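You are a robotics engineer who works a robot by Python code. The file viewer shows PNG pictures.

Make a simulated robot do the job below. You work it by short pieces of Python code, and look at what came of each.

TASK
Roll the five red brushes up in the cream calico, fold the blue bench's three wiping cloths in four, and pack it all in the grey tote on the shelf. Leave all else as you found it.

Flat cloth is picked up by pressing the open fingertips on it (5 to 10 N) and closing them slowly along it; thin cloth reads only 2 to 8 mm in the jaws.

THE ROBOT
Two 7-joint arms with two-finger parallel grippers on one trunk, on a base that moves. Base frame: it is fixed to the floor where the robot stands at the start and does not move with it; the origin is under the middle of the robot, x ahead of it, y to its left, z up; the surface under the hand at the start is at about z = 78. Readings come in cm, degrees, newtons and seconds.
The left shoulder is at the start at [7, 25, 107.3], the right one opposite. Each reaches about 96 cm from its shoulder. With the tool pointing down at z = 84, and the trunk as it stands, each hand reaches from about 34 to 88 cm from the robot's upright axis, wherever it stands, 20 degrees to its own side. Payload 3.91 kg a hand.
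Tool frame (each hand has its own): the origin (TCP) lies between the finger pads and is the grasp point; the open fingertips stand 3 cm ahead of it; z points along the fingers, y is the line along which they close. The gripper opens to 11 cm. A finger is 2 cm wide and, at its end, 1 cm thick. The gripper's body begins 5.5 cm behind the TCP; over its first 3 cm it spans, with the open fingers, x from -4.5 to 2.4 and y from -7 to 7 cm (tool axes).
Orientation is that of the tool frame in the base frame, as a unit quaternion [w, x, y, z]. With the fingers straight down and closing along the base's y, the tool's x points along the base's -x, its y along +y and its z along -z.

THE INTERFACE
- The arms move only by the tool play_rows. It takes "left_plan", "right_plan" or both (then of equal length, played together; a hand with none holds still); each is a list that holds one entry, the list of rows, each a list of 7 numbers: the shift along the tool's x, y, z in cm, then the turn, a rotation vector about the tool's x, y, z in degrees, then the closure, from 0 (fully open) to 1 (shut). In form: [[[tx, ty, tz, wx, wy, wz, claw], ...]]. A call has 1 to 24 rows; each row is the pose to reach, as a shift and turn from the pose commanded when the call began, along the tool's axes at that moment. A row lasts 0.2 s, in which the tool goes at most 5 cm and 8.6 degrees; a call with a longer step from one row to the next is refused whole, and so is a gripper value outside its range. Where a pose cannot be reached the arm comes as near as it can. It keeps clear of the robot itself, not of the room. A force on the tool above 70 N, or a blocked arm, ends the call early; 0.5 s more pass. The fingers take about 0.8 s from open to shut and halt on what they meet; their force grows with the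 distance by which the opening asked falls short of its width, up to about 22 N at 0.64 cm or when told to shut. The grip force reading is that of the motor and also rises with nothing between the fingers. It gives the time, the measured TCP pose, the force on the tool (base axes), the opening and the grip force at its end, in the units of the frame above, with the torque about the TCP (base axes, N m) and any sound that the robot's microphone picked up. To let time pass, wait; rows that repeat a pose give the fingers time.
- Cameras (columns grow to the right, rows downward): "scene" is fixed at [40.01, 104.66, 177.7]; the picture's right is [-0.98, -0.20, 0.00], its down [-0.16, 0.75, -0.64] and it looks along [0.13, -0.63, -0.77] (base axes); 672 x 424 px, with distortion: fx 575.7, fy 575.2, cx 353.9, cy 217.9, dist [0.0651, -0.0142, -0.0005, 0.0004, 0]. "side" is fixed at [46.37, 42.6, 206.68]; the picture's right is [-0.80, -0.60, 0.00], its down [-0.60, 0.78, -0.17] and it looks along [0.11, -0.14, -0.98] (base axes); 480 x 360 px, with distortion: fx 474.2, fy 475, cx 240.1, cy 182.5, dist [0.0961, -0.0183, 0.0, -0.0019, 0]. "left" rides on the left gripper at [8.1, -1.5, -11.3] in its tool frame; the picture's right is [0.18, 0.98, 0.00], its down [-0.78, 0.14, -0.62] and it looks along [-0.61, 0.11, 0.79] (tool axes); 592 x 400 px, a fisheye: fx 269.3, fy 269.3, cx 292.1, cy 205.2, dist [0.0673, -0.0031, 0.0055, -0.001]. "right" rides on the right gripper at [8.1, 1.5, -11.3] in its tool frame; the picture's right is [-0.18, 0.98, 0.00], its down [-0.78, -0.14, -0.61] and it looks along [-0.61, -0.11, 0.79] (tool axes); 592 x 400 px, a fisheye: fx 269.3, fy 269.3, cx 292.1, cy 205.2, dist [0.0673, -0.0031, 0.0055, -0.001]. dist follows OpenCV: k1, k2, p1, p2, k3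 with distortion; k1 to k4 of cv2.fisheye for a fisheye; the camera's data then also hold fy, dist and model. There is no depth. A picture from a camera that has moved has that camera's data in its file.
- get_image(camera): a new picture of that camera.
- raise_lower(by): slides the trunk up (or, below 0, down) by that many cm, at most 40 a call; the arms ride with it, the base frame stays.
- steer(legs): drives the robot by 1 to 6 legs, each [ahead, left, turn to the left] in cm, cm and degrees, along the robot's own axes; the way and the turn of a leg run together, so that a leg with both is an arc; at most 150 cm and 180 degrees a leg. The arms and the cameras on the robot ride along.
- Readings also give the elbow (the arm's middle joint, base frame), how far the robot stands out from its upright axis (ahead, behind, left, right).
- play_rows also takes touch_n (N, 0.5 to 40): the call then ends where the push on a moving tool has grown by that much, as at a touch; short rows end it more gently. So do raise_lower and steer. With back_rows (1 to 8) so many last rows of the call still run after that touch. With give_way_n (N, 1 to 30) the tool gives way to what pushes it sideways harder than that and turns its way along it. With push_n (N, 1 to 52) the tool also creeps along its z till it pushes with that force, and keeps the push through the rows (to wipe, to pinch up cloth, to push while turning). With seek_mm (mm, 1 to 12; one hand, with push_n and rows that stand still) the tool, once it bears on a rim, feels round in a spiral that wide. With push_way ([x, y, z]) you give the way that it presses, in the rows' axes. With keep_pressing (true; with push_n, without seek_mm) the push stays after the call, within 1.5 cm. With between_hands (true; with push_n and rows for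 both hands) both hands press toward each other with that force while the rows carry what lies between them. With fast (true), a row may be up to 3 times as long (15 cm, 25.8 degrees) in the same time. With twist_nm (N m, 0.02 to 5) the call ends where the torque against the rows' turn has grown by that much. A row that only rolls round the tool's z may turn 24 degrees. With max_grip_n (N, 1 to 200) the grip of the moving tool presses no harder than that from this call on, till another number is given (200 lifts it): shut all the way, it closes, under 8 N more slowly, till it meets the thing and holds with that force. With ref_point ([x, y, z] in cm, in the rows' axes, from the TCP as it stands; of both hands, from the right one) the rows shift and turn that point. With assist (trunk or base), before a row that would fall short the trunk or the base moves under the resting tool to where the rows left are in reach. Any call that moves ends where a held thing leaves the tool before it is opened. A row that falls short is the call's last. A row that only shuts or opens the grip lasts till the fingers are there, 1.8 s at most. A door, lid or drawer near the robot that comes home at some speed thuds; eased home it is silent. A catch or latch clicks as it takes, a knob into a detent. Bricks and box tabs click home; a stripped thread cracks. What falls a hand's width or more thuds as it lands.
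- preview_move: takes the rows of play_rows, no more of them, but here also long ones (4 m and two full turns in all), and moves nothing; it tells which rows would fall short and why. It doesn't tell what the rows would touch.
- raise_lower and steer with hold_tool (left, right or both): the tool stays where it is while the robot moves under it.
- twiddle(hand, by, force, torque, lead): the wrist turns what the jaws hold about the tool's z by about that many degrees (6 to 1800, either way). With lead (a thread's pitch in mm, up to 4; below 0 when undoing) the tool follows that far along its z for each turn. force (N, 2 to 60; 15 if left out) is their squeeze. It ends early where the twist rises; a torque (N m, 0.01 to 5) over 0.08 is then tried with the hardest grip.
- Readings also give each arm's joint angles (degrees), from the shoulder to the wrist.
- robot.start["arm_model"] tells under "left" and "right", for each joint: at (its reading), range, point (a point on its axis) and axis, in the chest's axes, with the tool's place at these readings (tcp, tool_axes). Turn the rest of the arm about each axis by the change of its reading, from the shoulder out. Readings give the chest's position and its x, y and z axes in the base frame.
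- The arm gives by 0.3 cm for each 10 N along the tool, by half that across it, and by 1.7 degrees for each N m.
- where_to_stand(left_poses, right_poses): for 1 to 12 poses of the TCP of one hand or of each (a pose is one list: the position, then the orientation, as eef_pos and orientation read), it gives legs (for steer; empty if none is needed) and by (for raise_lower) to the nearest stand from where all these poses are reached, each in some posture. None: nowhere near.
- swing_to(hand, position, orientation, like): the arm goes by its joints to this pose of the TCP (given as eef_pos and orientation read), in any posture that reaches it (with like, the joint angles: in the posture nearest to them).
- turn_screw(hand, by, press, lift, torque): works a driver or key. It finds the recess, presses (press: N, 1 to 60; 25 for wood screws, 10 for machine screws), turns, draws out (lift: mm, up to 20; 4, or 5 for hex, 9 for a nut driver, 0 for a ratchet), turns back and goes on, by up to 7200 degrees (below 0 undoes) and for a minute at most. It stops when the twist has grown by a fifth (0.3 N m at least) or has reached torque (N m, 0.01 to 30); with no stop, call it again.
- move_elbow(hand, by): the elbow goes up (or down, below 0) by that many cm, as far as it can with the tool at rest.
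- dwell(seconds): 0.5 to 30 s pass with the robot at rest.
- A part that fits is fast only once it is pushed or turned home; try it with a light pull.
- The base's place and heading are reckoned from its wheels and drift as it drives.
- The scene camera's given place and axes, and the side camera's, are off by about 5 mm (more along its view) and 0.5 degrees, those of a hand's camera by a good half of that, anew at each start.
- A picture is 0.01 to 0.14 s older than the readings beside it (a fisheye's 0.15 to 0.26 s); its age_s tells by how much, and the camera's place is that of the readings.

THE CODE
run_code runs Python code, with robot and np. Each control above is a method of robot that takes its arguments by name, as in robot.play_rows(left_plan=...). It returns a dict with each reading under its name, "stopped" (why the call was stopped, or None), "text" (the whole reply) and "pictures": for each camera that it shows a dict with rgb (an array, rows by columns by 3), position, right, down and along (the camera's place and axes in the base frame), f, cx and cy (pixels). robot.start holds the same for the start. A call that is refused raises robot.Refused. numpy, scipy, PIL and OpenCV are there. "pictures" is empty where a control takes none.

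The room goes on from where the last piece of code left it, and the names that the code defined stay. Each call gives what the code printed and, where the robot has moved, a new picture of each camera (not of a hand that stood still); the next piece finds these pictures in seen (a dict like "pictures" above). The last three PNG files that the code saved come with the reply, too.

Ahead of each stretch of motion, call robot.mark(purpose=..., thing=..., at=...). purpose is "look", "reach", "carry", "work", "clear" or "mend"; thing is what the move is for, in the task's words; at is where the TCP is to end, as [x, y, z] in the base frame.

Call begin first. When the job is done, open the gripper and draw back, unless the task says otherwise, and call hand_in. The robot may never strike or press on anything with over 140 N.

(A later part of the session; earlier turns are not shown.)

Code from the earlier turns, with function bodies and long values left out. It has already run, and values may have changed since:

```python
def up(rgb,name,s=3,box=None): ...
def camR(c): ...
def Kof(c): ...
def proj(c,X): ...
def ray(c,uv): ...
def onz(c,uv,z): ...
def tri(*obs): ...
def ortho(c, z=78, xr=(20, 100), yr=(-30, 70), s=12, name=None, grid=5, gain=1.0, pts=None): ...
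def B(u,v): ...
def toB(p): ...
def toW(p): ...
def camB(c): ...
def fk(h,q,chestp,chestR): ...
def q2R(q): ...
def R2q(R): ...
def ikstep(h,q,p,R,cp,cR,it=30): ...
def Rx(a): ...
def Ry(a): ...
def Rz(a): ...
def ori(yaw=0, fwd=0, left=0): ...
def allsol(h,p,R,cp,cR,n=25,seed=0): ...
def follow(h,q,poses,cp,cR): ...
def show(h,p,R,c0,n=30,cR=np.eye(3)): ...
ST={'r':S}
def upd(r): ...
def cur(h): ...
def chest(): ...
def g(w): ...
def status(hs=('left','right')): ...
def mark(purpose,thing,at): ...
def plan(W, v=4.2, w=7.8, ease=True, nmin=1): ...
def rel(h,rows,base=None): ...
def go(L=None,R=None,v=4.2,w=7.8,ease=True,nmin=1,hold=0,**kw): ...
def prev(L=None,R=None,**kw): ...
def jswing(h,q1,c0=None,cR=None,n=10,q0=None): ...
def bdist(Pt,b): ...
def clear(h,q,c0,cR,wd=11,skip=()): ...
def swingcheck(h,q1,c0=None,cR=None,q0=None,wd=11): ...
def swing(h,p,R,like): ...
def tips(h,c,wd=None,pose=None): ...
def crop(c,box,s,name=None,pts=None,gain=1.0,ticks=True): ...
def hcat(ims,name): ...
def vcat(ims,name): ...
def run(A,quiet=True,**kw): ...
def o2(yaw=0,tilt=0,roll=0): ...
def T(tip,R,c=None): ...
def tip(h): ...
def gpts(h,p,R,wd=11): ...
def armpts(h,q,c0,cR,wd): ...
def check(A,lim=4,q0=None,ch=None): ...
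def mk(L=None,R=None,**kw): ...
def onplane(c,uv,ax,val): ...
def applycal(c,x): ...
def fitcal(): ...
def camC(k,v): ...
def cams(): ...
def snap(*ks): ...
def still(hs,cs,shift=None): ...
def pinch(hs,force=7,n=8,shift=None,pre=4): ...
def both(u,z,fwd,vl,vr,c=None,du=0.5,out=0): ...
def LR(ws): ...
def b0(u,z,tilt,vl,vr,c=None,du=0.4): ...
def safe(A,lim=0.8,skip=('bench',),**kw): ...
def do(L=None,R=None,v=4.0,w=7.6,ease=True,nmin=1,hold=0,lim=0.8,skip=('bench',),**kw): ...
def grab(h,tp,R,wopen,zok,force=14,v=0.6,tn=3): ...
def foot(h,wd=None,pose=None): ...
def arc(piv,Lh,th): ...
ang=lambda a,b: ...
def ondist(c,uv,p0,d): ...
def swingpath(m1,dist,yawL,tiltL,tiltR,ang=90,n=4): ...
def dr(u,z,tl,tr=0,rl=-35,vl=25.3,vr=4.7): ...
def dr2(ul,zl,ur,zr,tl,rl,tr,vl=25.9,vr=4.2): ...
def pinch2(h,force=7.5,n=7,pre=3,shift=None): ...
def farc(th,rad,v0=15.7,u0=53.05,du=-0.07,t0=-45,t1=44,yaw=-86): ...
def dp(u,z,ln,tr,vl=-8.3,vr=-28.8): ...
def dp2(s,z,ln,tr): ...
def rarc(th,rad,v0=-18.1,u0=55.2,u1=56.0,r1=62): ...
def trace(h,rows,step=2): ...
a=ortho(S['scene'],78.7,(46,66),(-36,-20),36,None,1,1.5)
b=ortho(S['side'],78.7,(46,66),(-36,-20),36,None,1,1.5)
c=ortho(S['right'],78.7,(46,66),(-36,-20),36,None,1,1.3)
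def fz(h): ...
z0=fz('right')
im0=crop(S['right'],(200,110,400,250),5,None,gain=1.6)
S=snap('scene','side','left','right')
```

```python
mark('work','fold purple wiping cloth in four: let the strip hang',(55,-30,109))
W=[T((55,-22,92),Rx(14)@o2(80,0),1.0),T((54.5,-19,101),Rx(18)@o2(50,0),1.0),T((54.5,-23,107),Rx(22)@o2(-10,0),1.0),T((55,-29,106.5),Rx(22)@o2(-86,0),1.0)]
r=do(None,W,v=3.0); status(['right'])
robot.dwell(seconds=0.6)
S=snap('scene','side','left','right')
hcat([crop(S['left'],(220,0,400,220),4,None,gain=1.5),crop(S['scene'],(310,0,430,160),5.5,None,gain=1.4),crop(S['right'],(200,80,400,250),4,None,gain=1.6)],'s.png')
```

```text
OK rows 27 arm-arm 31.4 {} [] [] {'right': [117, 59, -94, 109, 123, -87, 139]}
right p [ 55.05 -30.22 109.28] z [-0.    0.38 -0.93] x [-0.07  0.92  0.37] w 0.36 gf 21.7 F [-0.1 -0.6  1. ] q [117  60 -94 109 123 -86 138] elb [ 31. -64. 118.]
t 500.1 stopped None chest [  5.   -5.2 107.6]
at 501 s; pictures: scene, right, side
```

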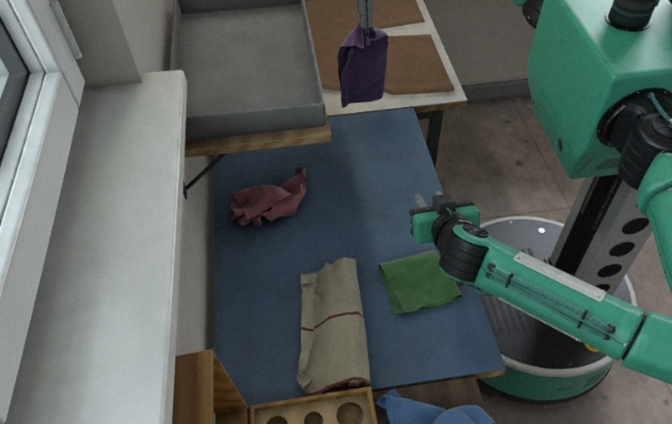

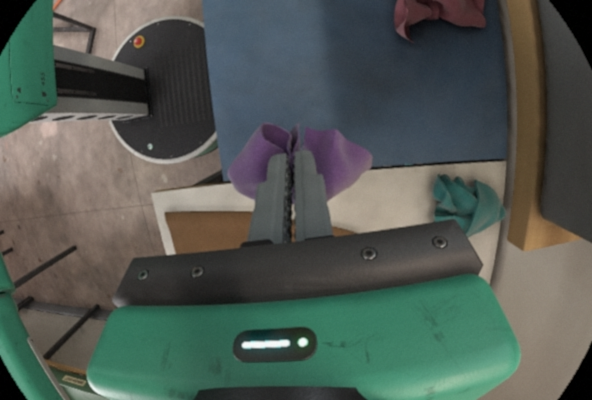

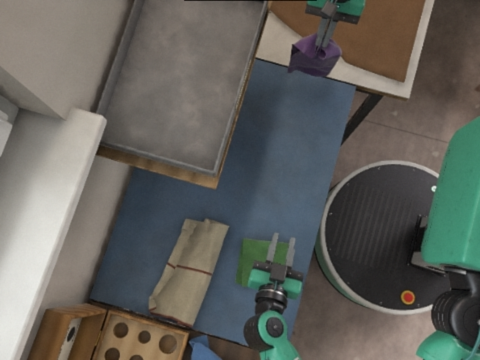

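```python
hcat([crop(S['left'],(220,0,400,220),4,None,gain=1.5),crop(S['scene'],(320,10,410,120),8,None,gain=1.8),crop(S['side'],(275,20,355,90),7,None,gain=1.8)],'s.png')
print()
```

```text
at 501 s; pictures: s.png
```

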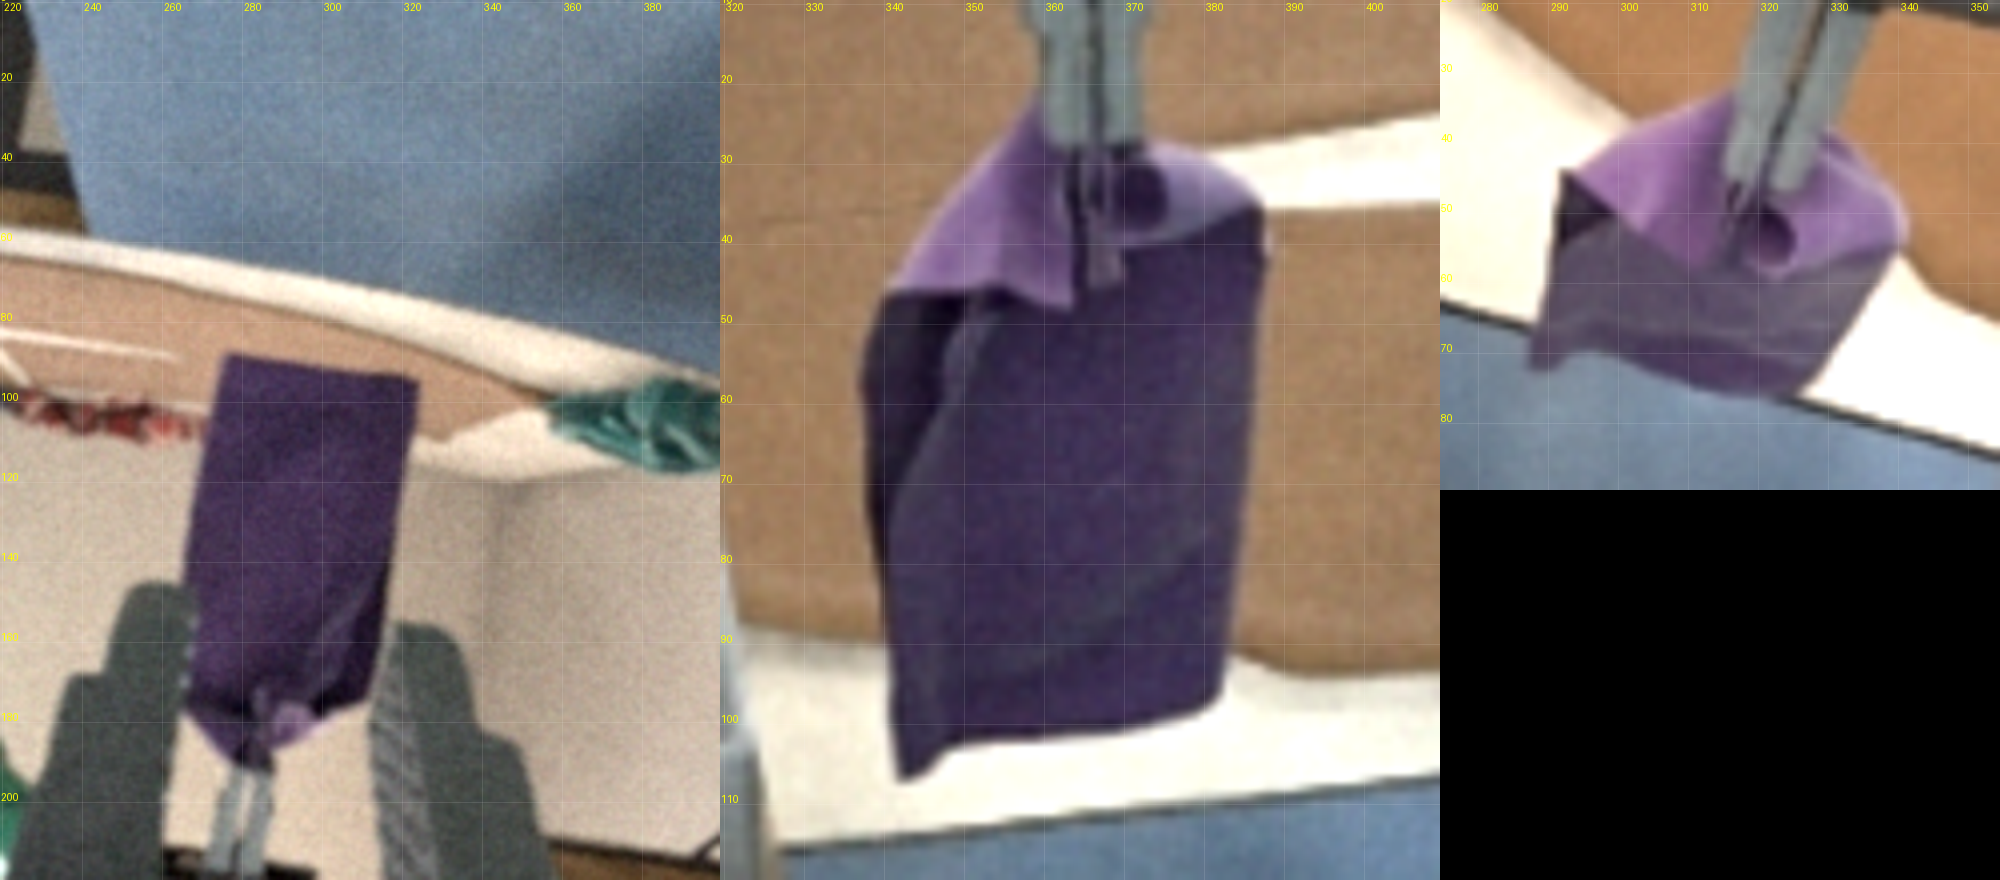

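```python
print(tri((S['scene'],(342,107)),(S['left'],(324,95)),(S['side'],(287.5,72.5))))
print(tri((S['scene'],(382,97.5)),(S['left'],(276,88)),(S['side'],(326,76))))
print('shoulders',tri((S['scene'],(340.5,46)),(S['left'],(311,174)),(S['side'],(292,44))),tri((S['scene'],(387,35)),(S['left'],(266,177)),(S['side'],(341,53))))
print('top corner',tri((S['scene'],(363,48)),(S['side'],(311,59))))
print(tip('right'))
```

```text
(array([ 60.59, -30.9 ,  82.94]), [0.47, 0.63, 0.48])
(array([ 49.94, -32.94,  83.02]), [0.49, 0.84, 0.65])
shoulders (array([ 60.81, -29.97, 101.23]), [0.35, 0.92, 0.9]) (array([ 50.08, -29.81, 103.29]), [0.22, 0.22, 0.15])
top corner (array([ 56.31, -26.39, 102.98]), [0.03, 0.03])
[ 55.05 -29.1  106.5 ]
at 501 s; pictures: none, as the robot has not moved
```

```python
mark('work','fold purple wiping cloth in four: lay its first half',(55.3,-17,93))
W=[T((55.2,-28.3,102.6),Rx(26)@o2(-93,0),1.0),T((55.3,-21.5,96.3),Rx(36)@o2(-93,0),1.0),T((55.3,-15.0,90.8),Rx(48)@o2(-92,0),1.0)]
r=do(None,W,v=2.2); status(['right'])
S=snap('scene','side','left','right')
hcat([crop(S['left'],(220,0,400,200),4,None,gain=1.5),crop(S['scene'],(320,80,410,190),8,None,gain=1.6),crop(S['side'],(255,70,335,160),8,None,gain=1.6)],'s.png')
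```

```text
OK rows 11 arm-arm 28.3 {} [] [] {'right': [94, 56, -98, 117, 120, -45, 139]}
right p [ 55.24 -17.23  92.85] z [-0.    0.75 -0.67] x [0.04 0.67 0.74] w 0.36 gf 22.3 F [-1.2 -1.6  2.2] q [ 95  56 -99 118 122 -45 138] elb [ 35. -63. 109.]
t 503.9 stopped None chest [  5.   -5.2 107.3]
at 504 s; pictures: scene, right, side
```

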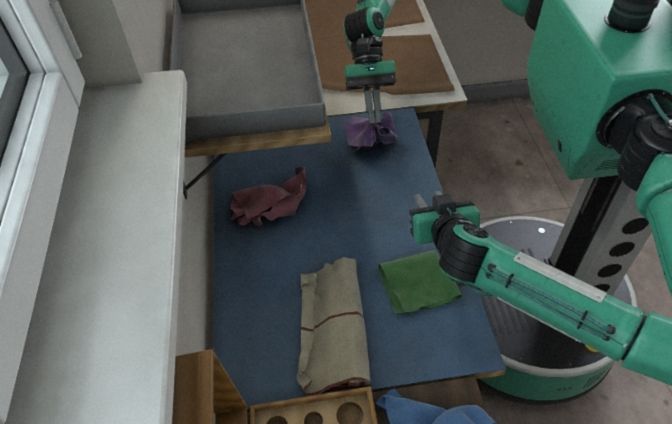

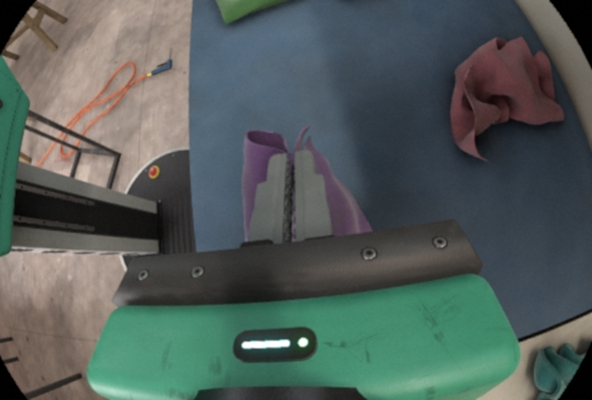

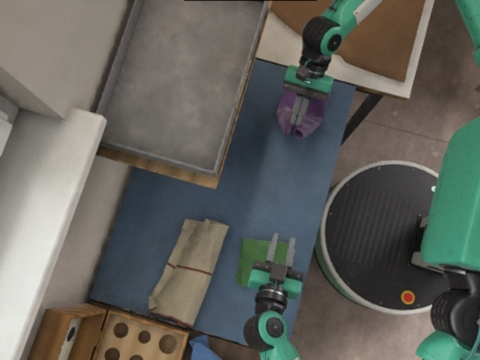

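```python
hcat([crop(S['left'],(240,0,380,160),5,None,gain=1.6),crop(S['scene'],(330,90,410,170),9,None,gain=1.7),crop(S['side'],(265,75,335,150),9,None,gain=1.6)],'s.png')
print()
```

```text
at 504 s; pictures: none, as the robot has not moved
```

View /tmp/s.png

```text
The path /tmp/s.png does not exist. Please provide a valid path.
```

```python
import os; print(os.getcwd())
NP=[0]
def show(ims,vert=False):
    NP[0]+=1; n='p%03d.png'%NP[0]
    (vcat if vert else hcat)(ims,n); return None
show([crop(S['left'],(240,0,380,160),5,None,gain=1.6),crop(S['scene'],(330,90,410,170),9,None,gain=1.7),crop(S['side'],(265,75,335,150),8,None,gain=1.6)])
```

```text
/workdir/runs/start0
at 504 s; pictures: p001.png
```

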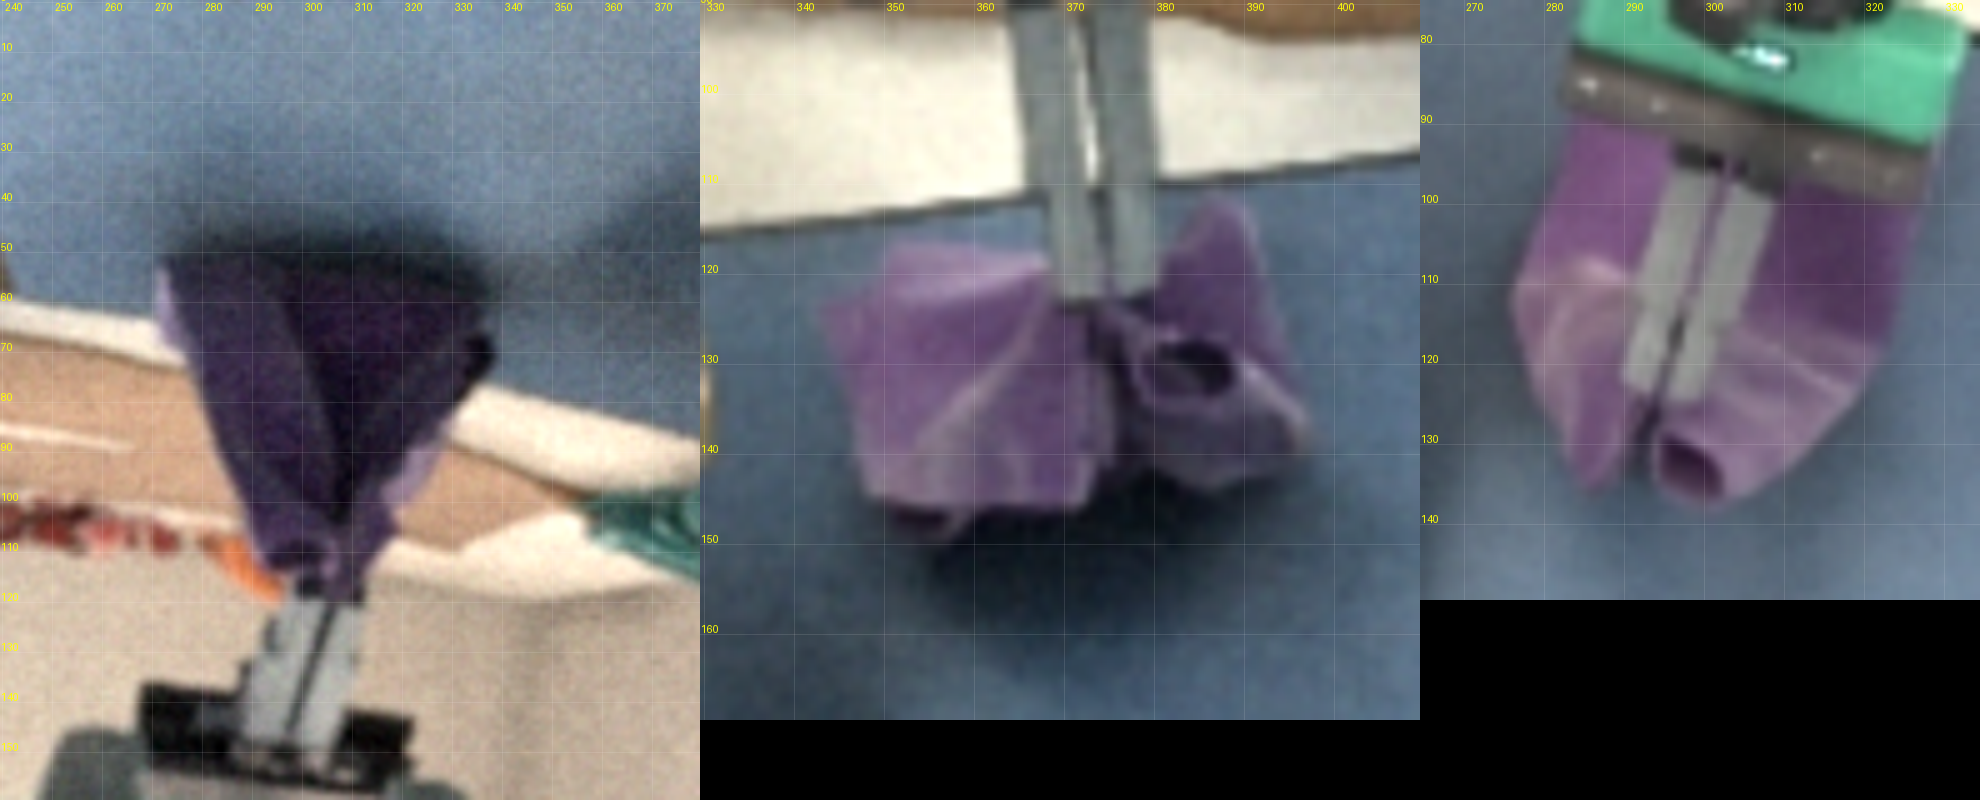

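```python
for uv in [(351,116.5),(343,123),(366,119),(387,112),(396,138),(348,145),(354,150),(385,144)]:
    print(uv,[np.round(onz(S['scene'],uv,z),1).tolist() for z in (78.6,80,82)])
print(tri((S['scene'],(343,123)),(S['left'],(336,70)),(S['side'],(276,110))))
print(tri((S['scene'],(396,138)),(S['left'],(271,55)),(S['side'],(321,121))))
print(tip('right'))
```

```text
(351, 116.5) [[58.4, -32.6, 78.6], [58.7, -30.9, 80.0], [59.0, -28.5, 82.0]]
(343, 123) [[60.9, -30.3, 78.6], [61.0, -28.7, 80.0], [61.3, -26.4, 82.0]]
(366, 119) [[54.7, -31.0, 78.6], [55.0, -29.4, 80.0], [55.3, -27.0, 82.0]]
(387, 112) [[48.8, -33.0, 78.6], [49.1, -31.3, 80.0], [49.6, -28.9, 82.0]]
(396, 138) [[48.3, -22.6, 78.6], [48.7, -21.1, 80.0], [49.2, -18.9, 82.0]]
(348, 145) [[60.7, -21.8, 78.6], [60.9, -20.3, 80.0], [61.1, -18.2, 82.0]]
(354, 150) [[59.4, -19.8, 78.6], [59.6, -18.3, 80.0], [59.9, -16.2, 82.0]]
(385, 144) [[51.4, -20.8, 78.6], [51.7, -19.3, 80.0], [52.2, -17.2, 82.0]]
(array([ 60.7 , -22.16,  81.07]), [3.53, 2.16, 2.09])
(array([ 47.79, -21.72,  78.87]), [0.75, 0.85, 0.39])
[ 55.23 -15.    90.85]
at 504 s; pictures: none, as the robot has not moved
```

```python
def parc(ph,rad,tilt,v0=-19.4,u0=54.8,z0=79.2,yaw=-90):
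    return T((u0,v0-rad*np.cos(np.radians(ph)),z0+rad*np.sin(np.radians(ph))),Rx(tilt)@o2(yaw,0),1.0)
mark('work','fold purple wiping cloth in four',(54.8,-31,87))
W=[parc(95,11.3,62),parc(70,11.3,78),parc(42,11.6,88)]
r=do(None,W,v=2.2); status(['right']); print(tip('right'))
S=snap('scene','side','left','right')
show([crop(S['left'],(240,0,380,160),4,None,gain=1.6),crop(S['scene'],(330,80,410,170),8,None,gain=1.7),crop(S['side'],(265,65,335,150),8,None,gain=1.6)])
```

```text
OK rows 8 arm-arm 29.3 {} [] [] {'right': [40, 68, -57, 103, 164, -59, 79]}
right p [ 54.86 -31.04  87.1 ] z [-0.    1.   -0.03] x [-0.    0.03  1.  ] w 0.36 gf 21.9 F [-1.6 -1.3  2.7] q [ 38  68 -56 103 164 -59  79] elb [ 22. -67.  95.]
t 506.3 stopped None chest [  5.   -5.2 107.5]
[ 54.86 -28.04  87.  ]
at 506 s; pictures: scene, right, side, p002.png
```

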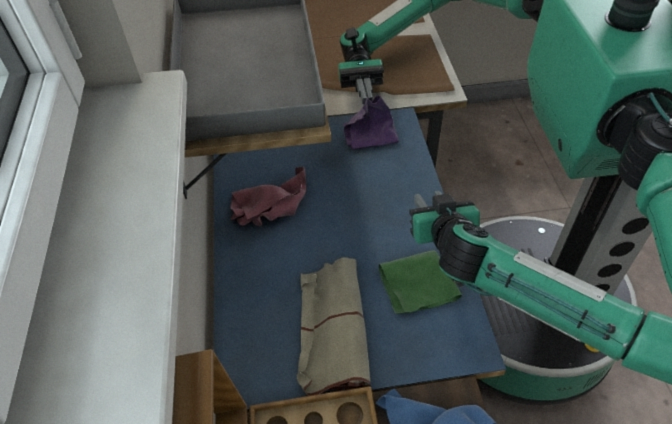

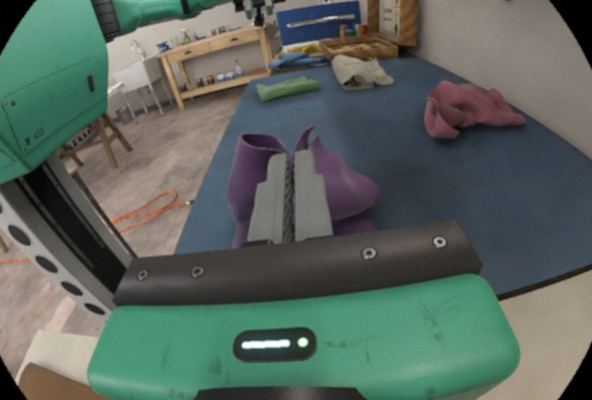

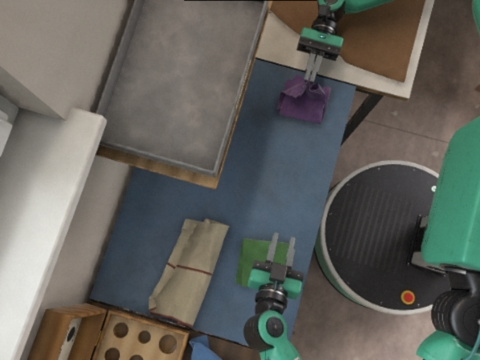

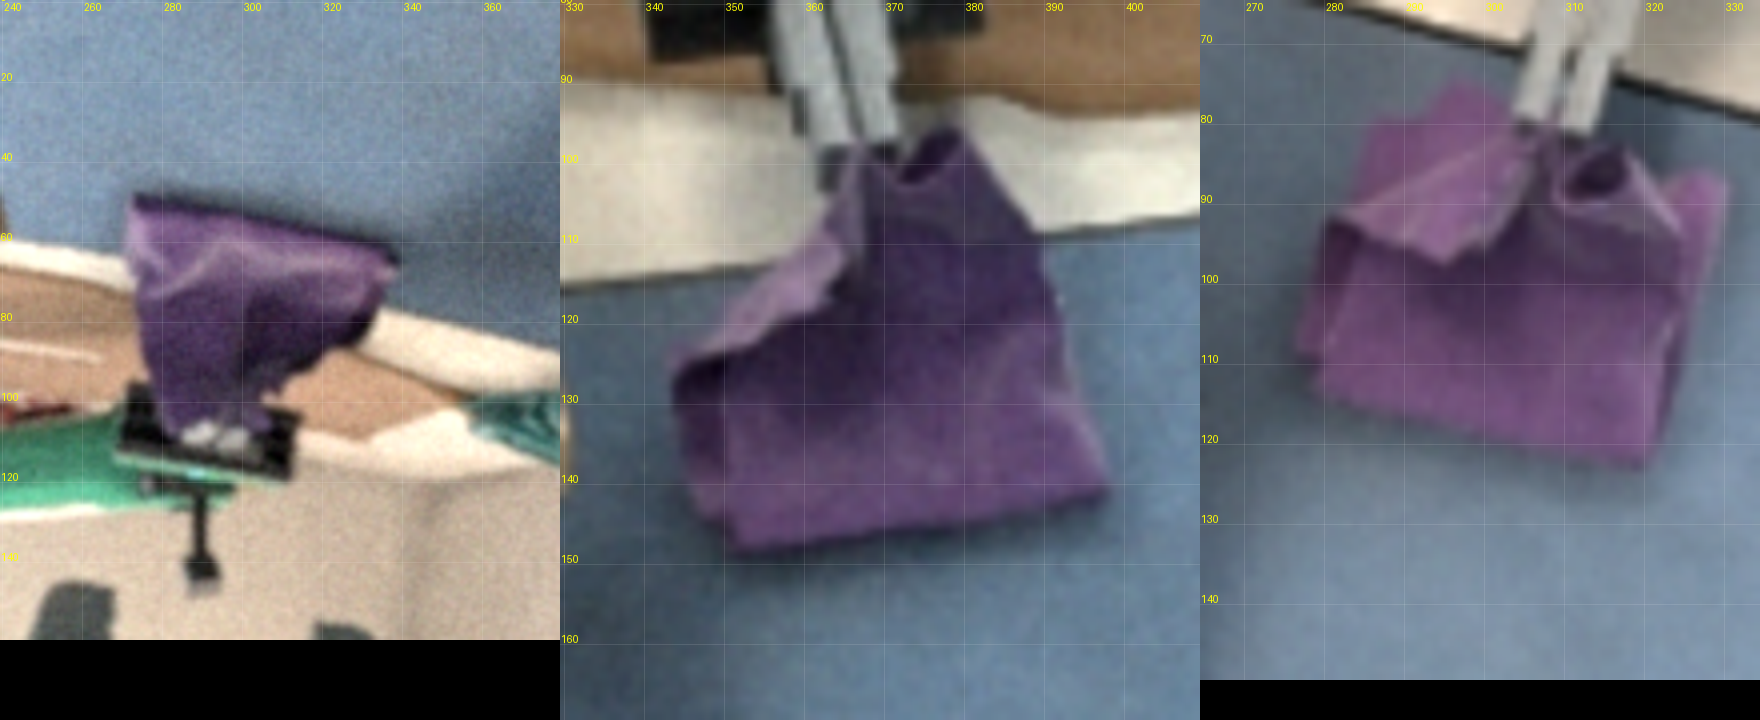

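```python
mark('clear','purple wiping cloth',(54.8,-35,88))
Rr=Rx(89)@o2(-90,0)
W=[T((54.8,-29.6,86.4),Rr,1.0),T((54.8,-29.9,86.3),Rr,g(3.0)),T((54.8,-32.5,88),Rx(78)@o2(-90,0),g(3.5))]
r=do(None,W,v=[1.0,0.3,2.5]); status(['right']); print(tip('right'))
S=snap('scene','side','left','right')
show([crop(S['left'],(240,0,380,160),4,None,gain=1.6),crop(S['scene'],(330,80,410,170),8,None,gain=1.7),crop(S['side'],(265,65,335,150),8,None,gain=1.6)])
```

```text
OK rows 6 arm-arm 37.6 {('right', 'white'): (2.1, 2, 30)} [] [] {'right': [56, 75, -72, 102, 162, -61, 82]}
right p [ 54.79 -35.46  88.59] z [ 0.    0.98 -0.21] x [0.   0.21 0.98] w 3.36 gf 0.1 F [-1.4 -1.3  2.7] q [ 36  72 -47 103 153 -64  89] elb [ 20. -68.  97.]
t 507.8 stopped None chest [  5.   -5.2 107.5]
[ 54.79 -32.52  87.96]
at 508 s; pictures: scene, right, side, p003.png
```

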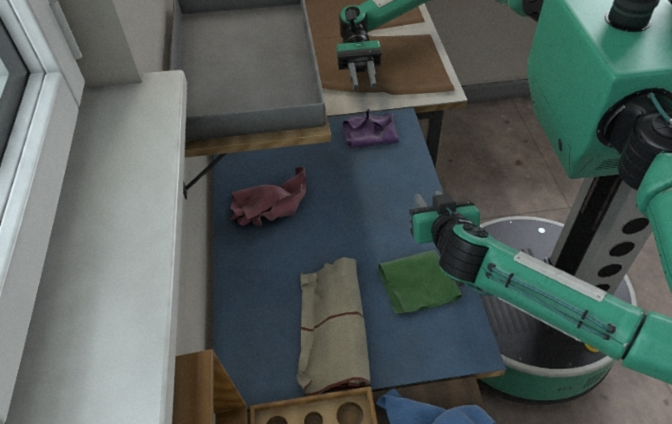

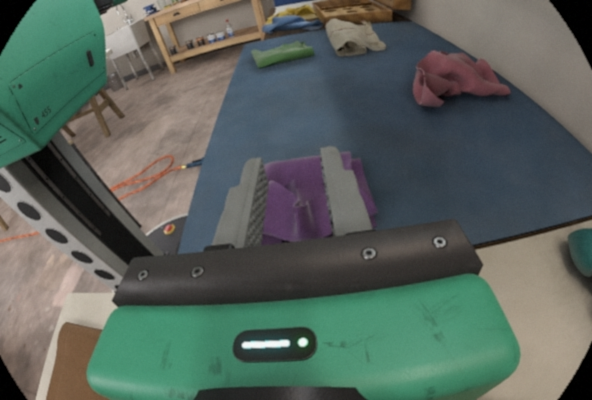

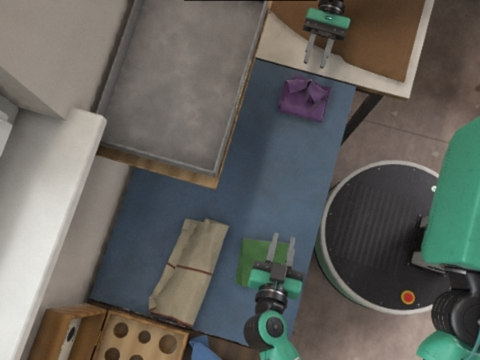

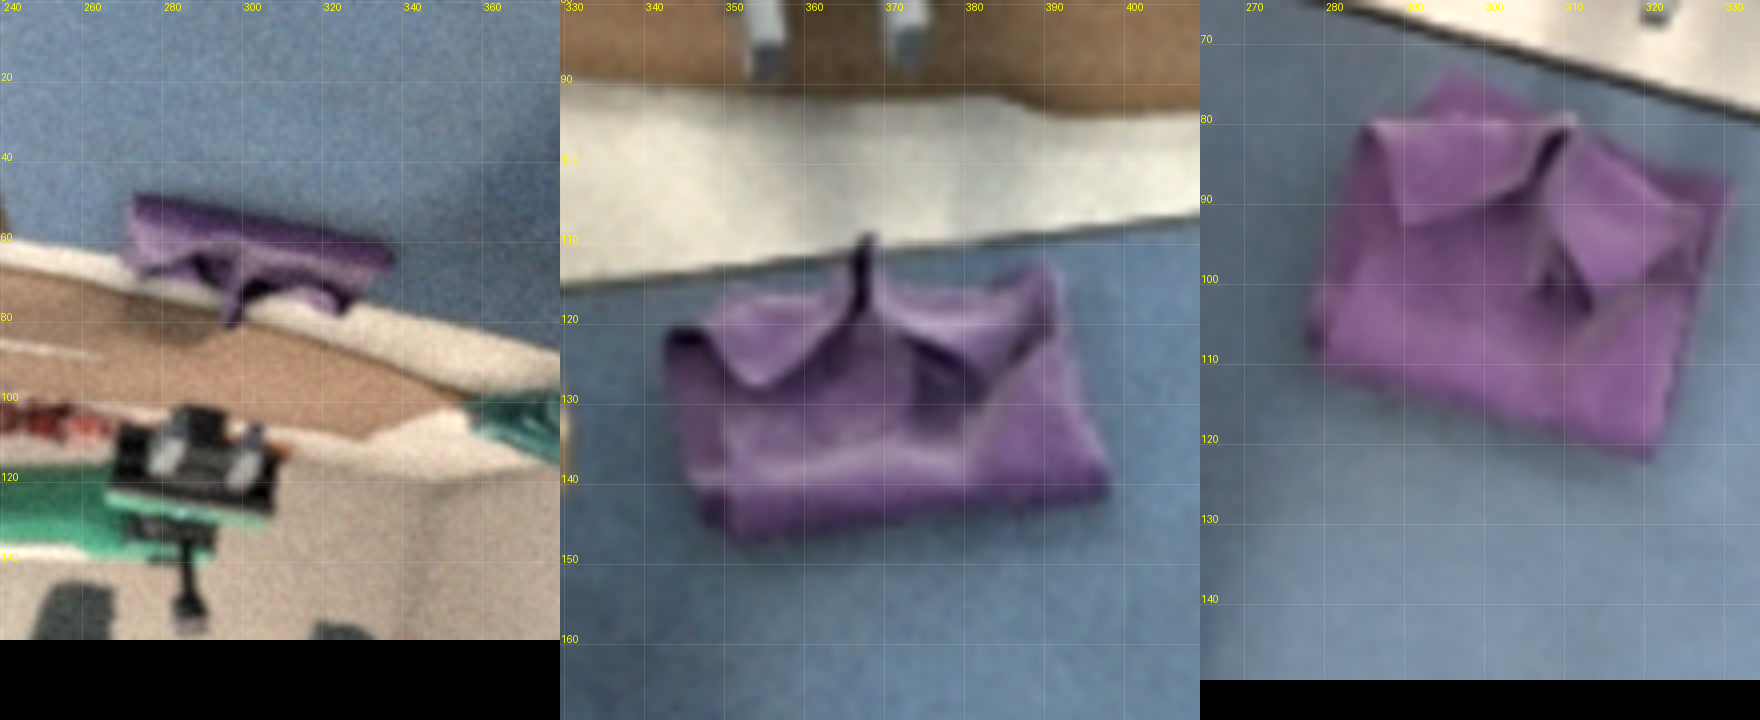

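```python
print('far wing',tri((S['scene'],(354,128)),(S['side'],(290,92.5))))
print('near wing',tri((S['scene'],(383,128)),(S['side'],(313,102))))
print('spike',tri((S['scene'],(368,109)),(S['side'],(310.5,79)),(S['left'],(297,80))))
print('far shoulder',tri((S['scene'],(345,120)),(S['side'],(285.5,80))))
a=ortho(S['scene'],79.5,(44,66),(-36,-16),32,None,1,1.7)
b=ortho(S['side'],79.5,(44,66),(-36,-16),32,None,1,1.6)
show([a,b]); show([crop(S['right'],(230,130,400,250),8,None,gain=1.8)])
```

```text
far wing (array([ 58.57, -26.33,  80.04]), [0.05, 0.05])
near wing (array([ 51.43, -25.64,  79.73]), [0.28, 0.28])
spike (array([ 53.91, -31.92,  80.58]), [0.41, 0.44, 0.47])
far shoulder (array([ 60.64, -29.24,  80.52]), [0.21, 0.21])
at 508 s; pictures: p004.png, p005.png
```

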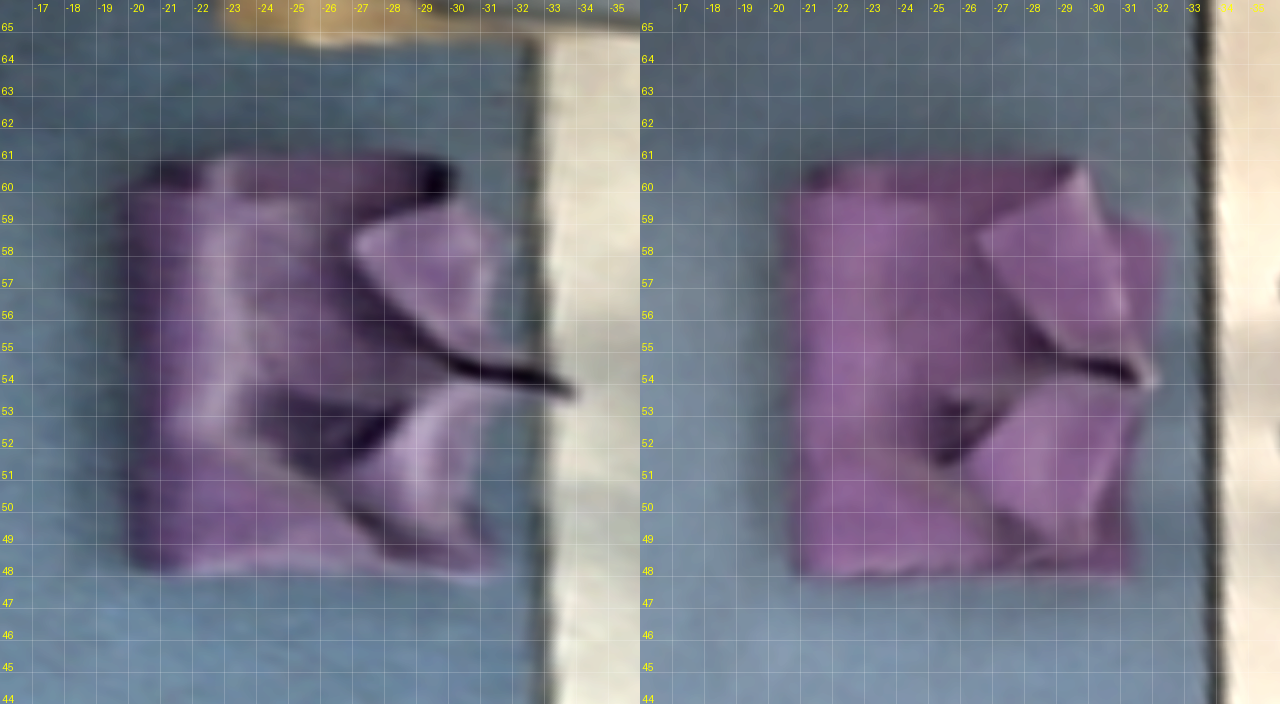

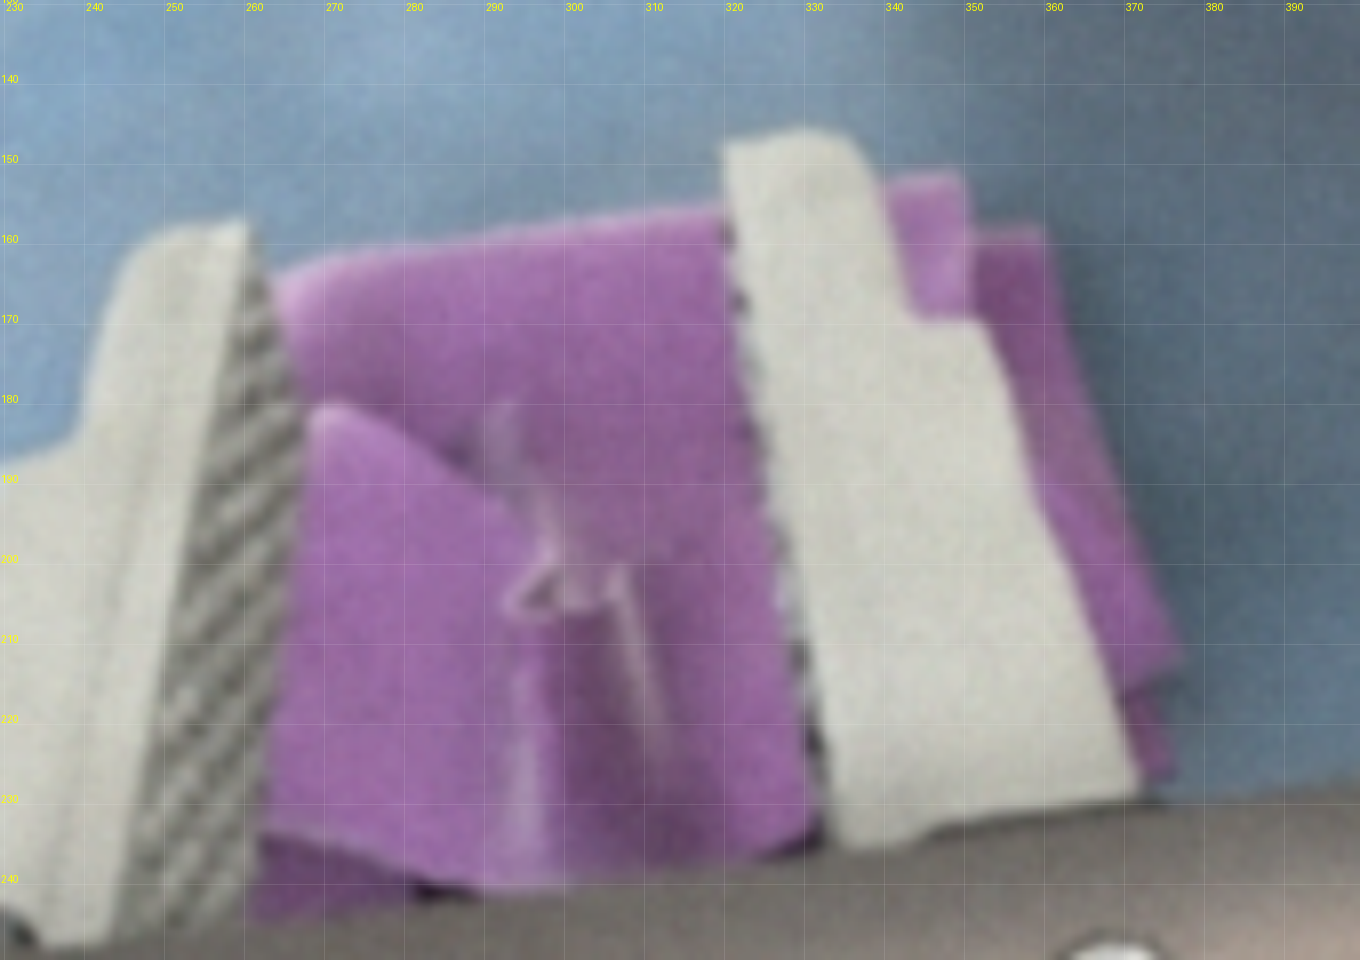

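```python
show([crop(S['scene'],(220,155,320,235),9,None,gain=2.0),crop(S['left'],(400,45,550,125),7,None,gain=1.8)])
show([crop(S['right'],(400,35,520,115),9,None,gain=1.8),ortho(S['scene'],79,(68,94),(-20,6),28,None,2,2.0)])
status()
```

```text
left p [49.87 16.55 97.31] z [ 0.03 -0.91 -0.41] x [-0.01  0.41 -0.91] w 2.79 gf 0.0 F [0.4 0.5 0. ] q [ 87  79 -90 124 146 -47 -70] elb [ 21.  59. 107.]
right p [ 54.79 -35.46  88.59] z [ 0.    0.98 -0.21] x [0.   0.21 0.98] w 3.36 gf 0.1 F [-1.4 -1.3  2.7] q [ 36  72 -47 103 153 -64  89] elb [ 20. -68.  97.]
t 507.8 stopped None chest [  5.   -5.2 107.5]
at 508 s; pictures: p006.png, p007.png
```

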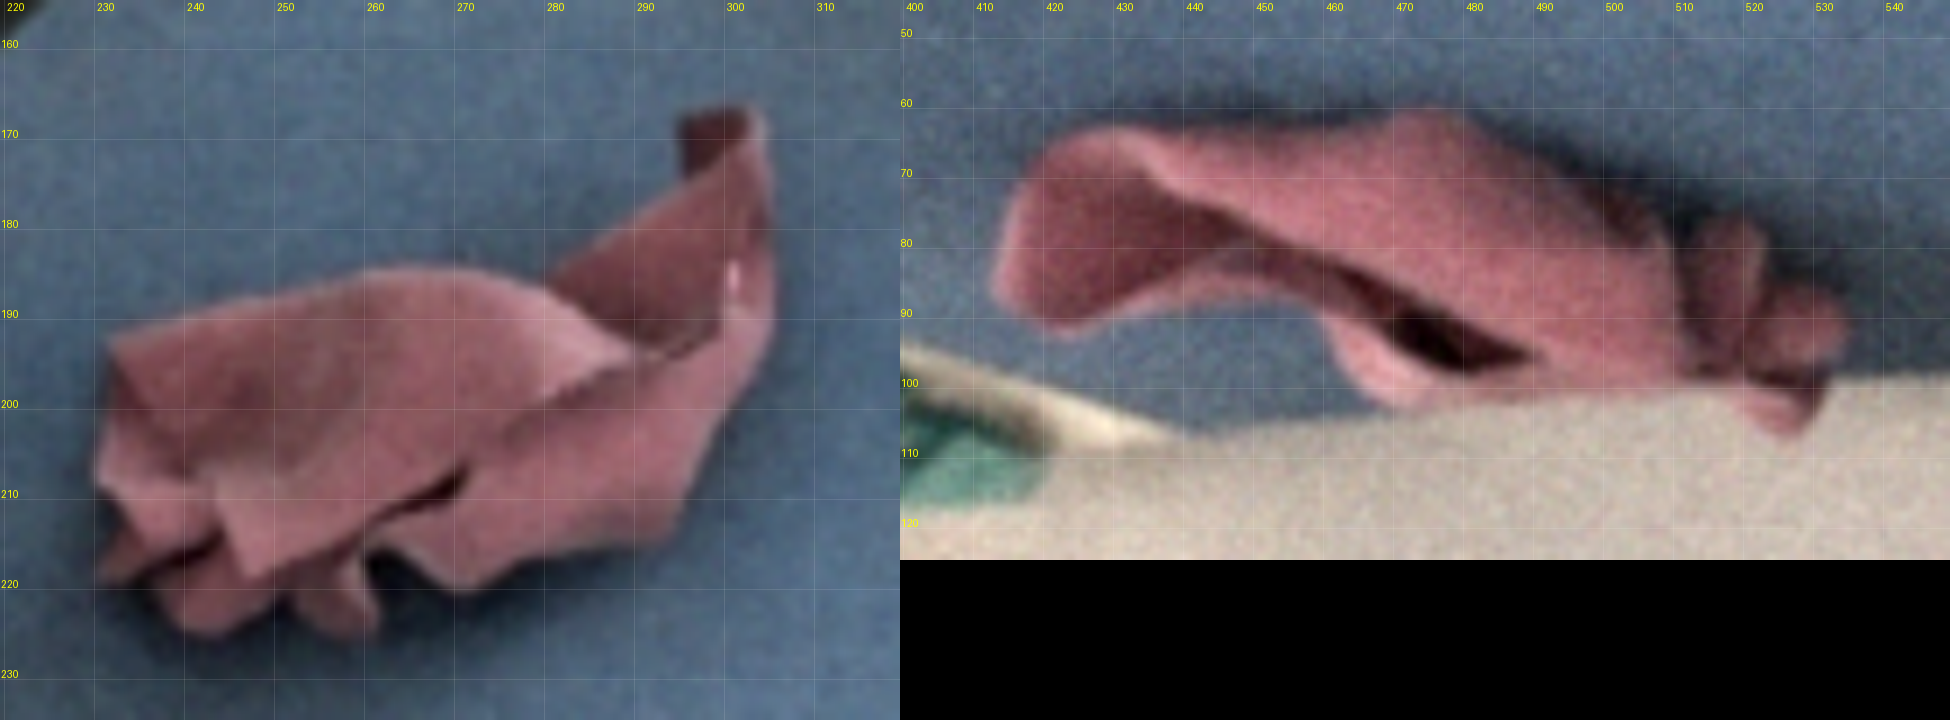

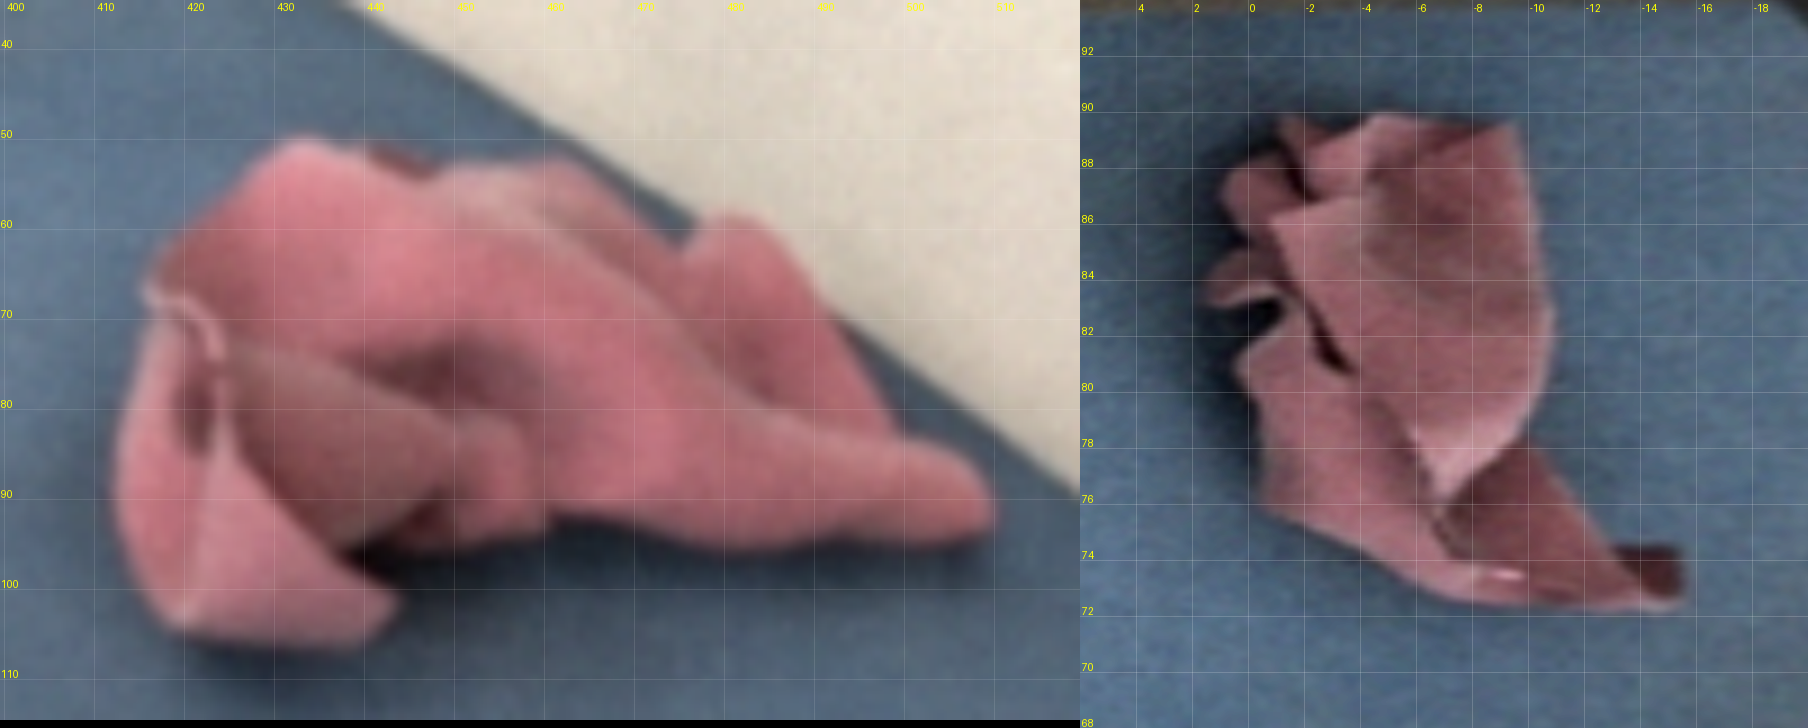

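```python
for n,a,b in [('tip',(295,168),(443,101.5)),('bend',(303,167.5),(419,104)),('bend2',(302,167),(424,84)),('top',(301,185),(424,80)),('top2',(300,190),(416,67)),('low',(280,186),(450,86)),('far',(232,193),(509,90))]:
    print(n,tri((S['scene'],a),(S['right'],b)))
# epipolar help: project scene rays into right and left cams
pts=[];pl=[]
for a in [(295,168),(303,167.5),(301,185),(296,175)]:
    P=[onz(S['scene'],a,z) for z in np.arange(78,84.1,1)]
    pts+=list(proj(S['right'],np.array(P))); pl+=list(proj(S['left'],np.array(P)))
show([crop(S['right'],(400,45,470,120),12,None,pts=np.array(pts),gain=1.8),crop(S['left'],(400,50,480,120),12,None,pts=np.array(pl),gain=1.8)])
```

```text
tip (array([ 74.63, -14.44,  79.93]), [0.22, 0.22])
bend (array([ 72.03, -14.08,  79.72]), [0.54, 0.54])
bend2 (array([ 72.7 , -12.46,  81.78]), [0.06, 0.06])
top (array([73.97, -8.49, 80.28]), [0.56, 0.56])
top2 (array([74.04, -5.77, 81.32]), [0.25, 0.25])
low (array([78.5 , -9.43, 79.5 ]), [0.18, 0.18])
far (array([89.84, -9.89, 78.55]), [0.33, 0.33])
at 508 s; pictures: p008.png
```

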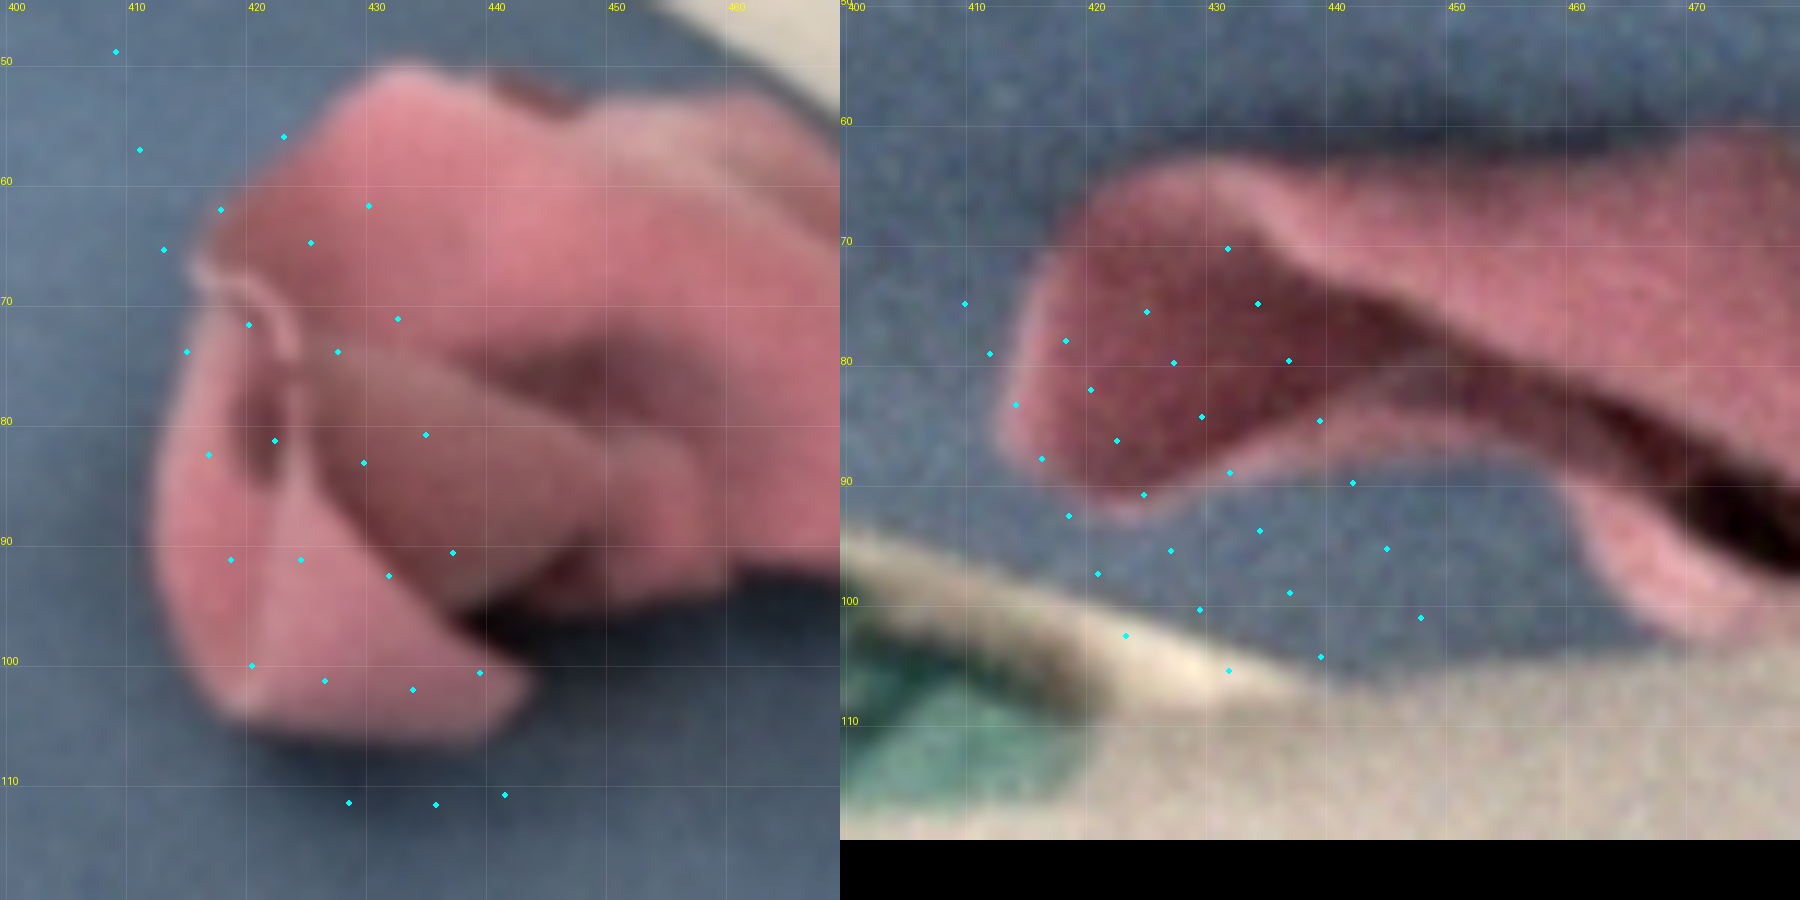

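```python
mark('reach','pink wiping cloth, raised corner',(73.6,-20,85.5))
W=[T((62,-26,88),Rx(64)@o2(-90,0),g(4.6)),T((73.6,-17.8,83.6),Rx(50)@o2(-90,0),g(4.6))]
r=do(None,W); status(['right'])
S0=S; S=snap('scene','side','left','right')
show([crop(S['right'],(190,0,450,200),5,None,gain=1.6),ortho(S['right'],80,(68,82),(-18,-2),44,None,1,1.6)])
```

```text
OK rows 8 arm-arm 37.5 {} [] [] {'right': [69, 38, -69, 77, 116, -67, 116]}
right p [ 73.58 -20.05  85.65] z [ 0.    0.77 -0.64] x [0.   0.64 0.77] w 4.45 gf 0.0 F [-1.  -1.3  2.2] q [ 66  38 -65  78 114 -68 117] elb [ 42. -54.  95.]
t 509.8 stopped None chest [  5.   -5.2 107.5]
at 510 s; pictures: scene, right, side
```

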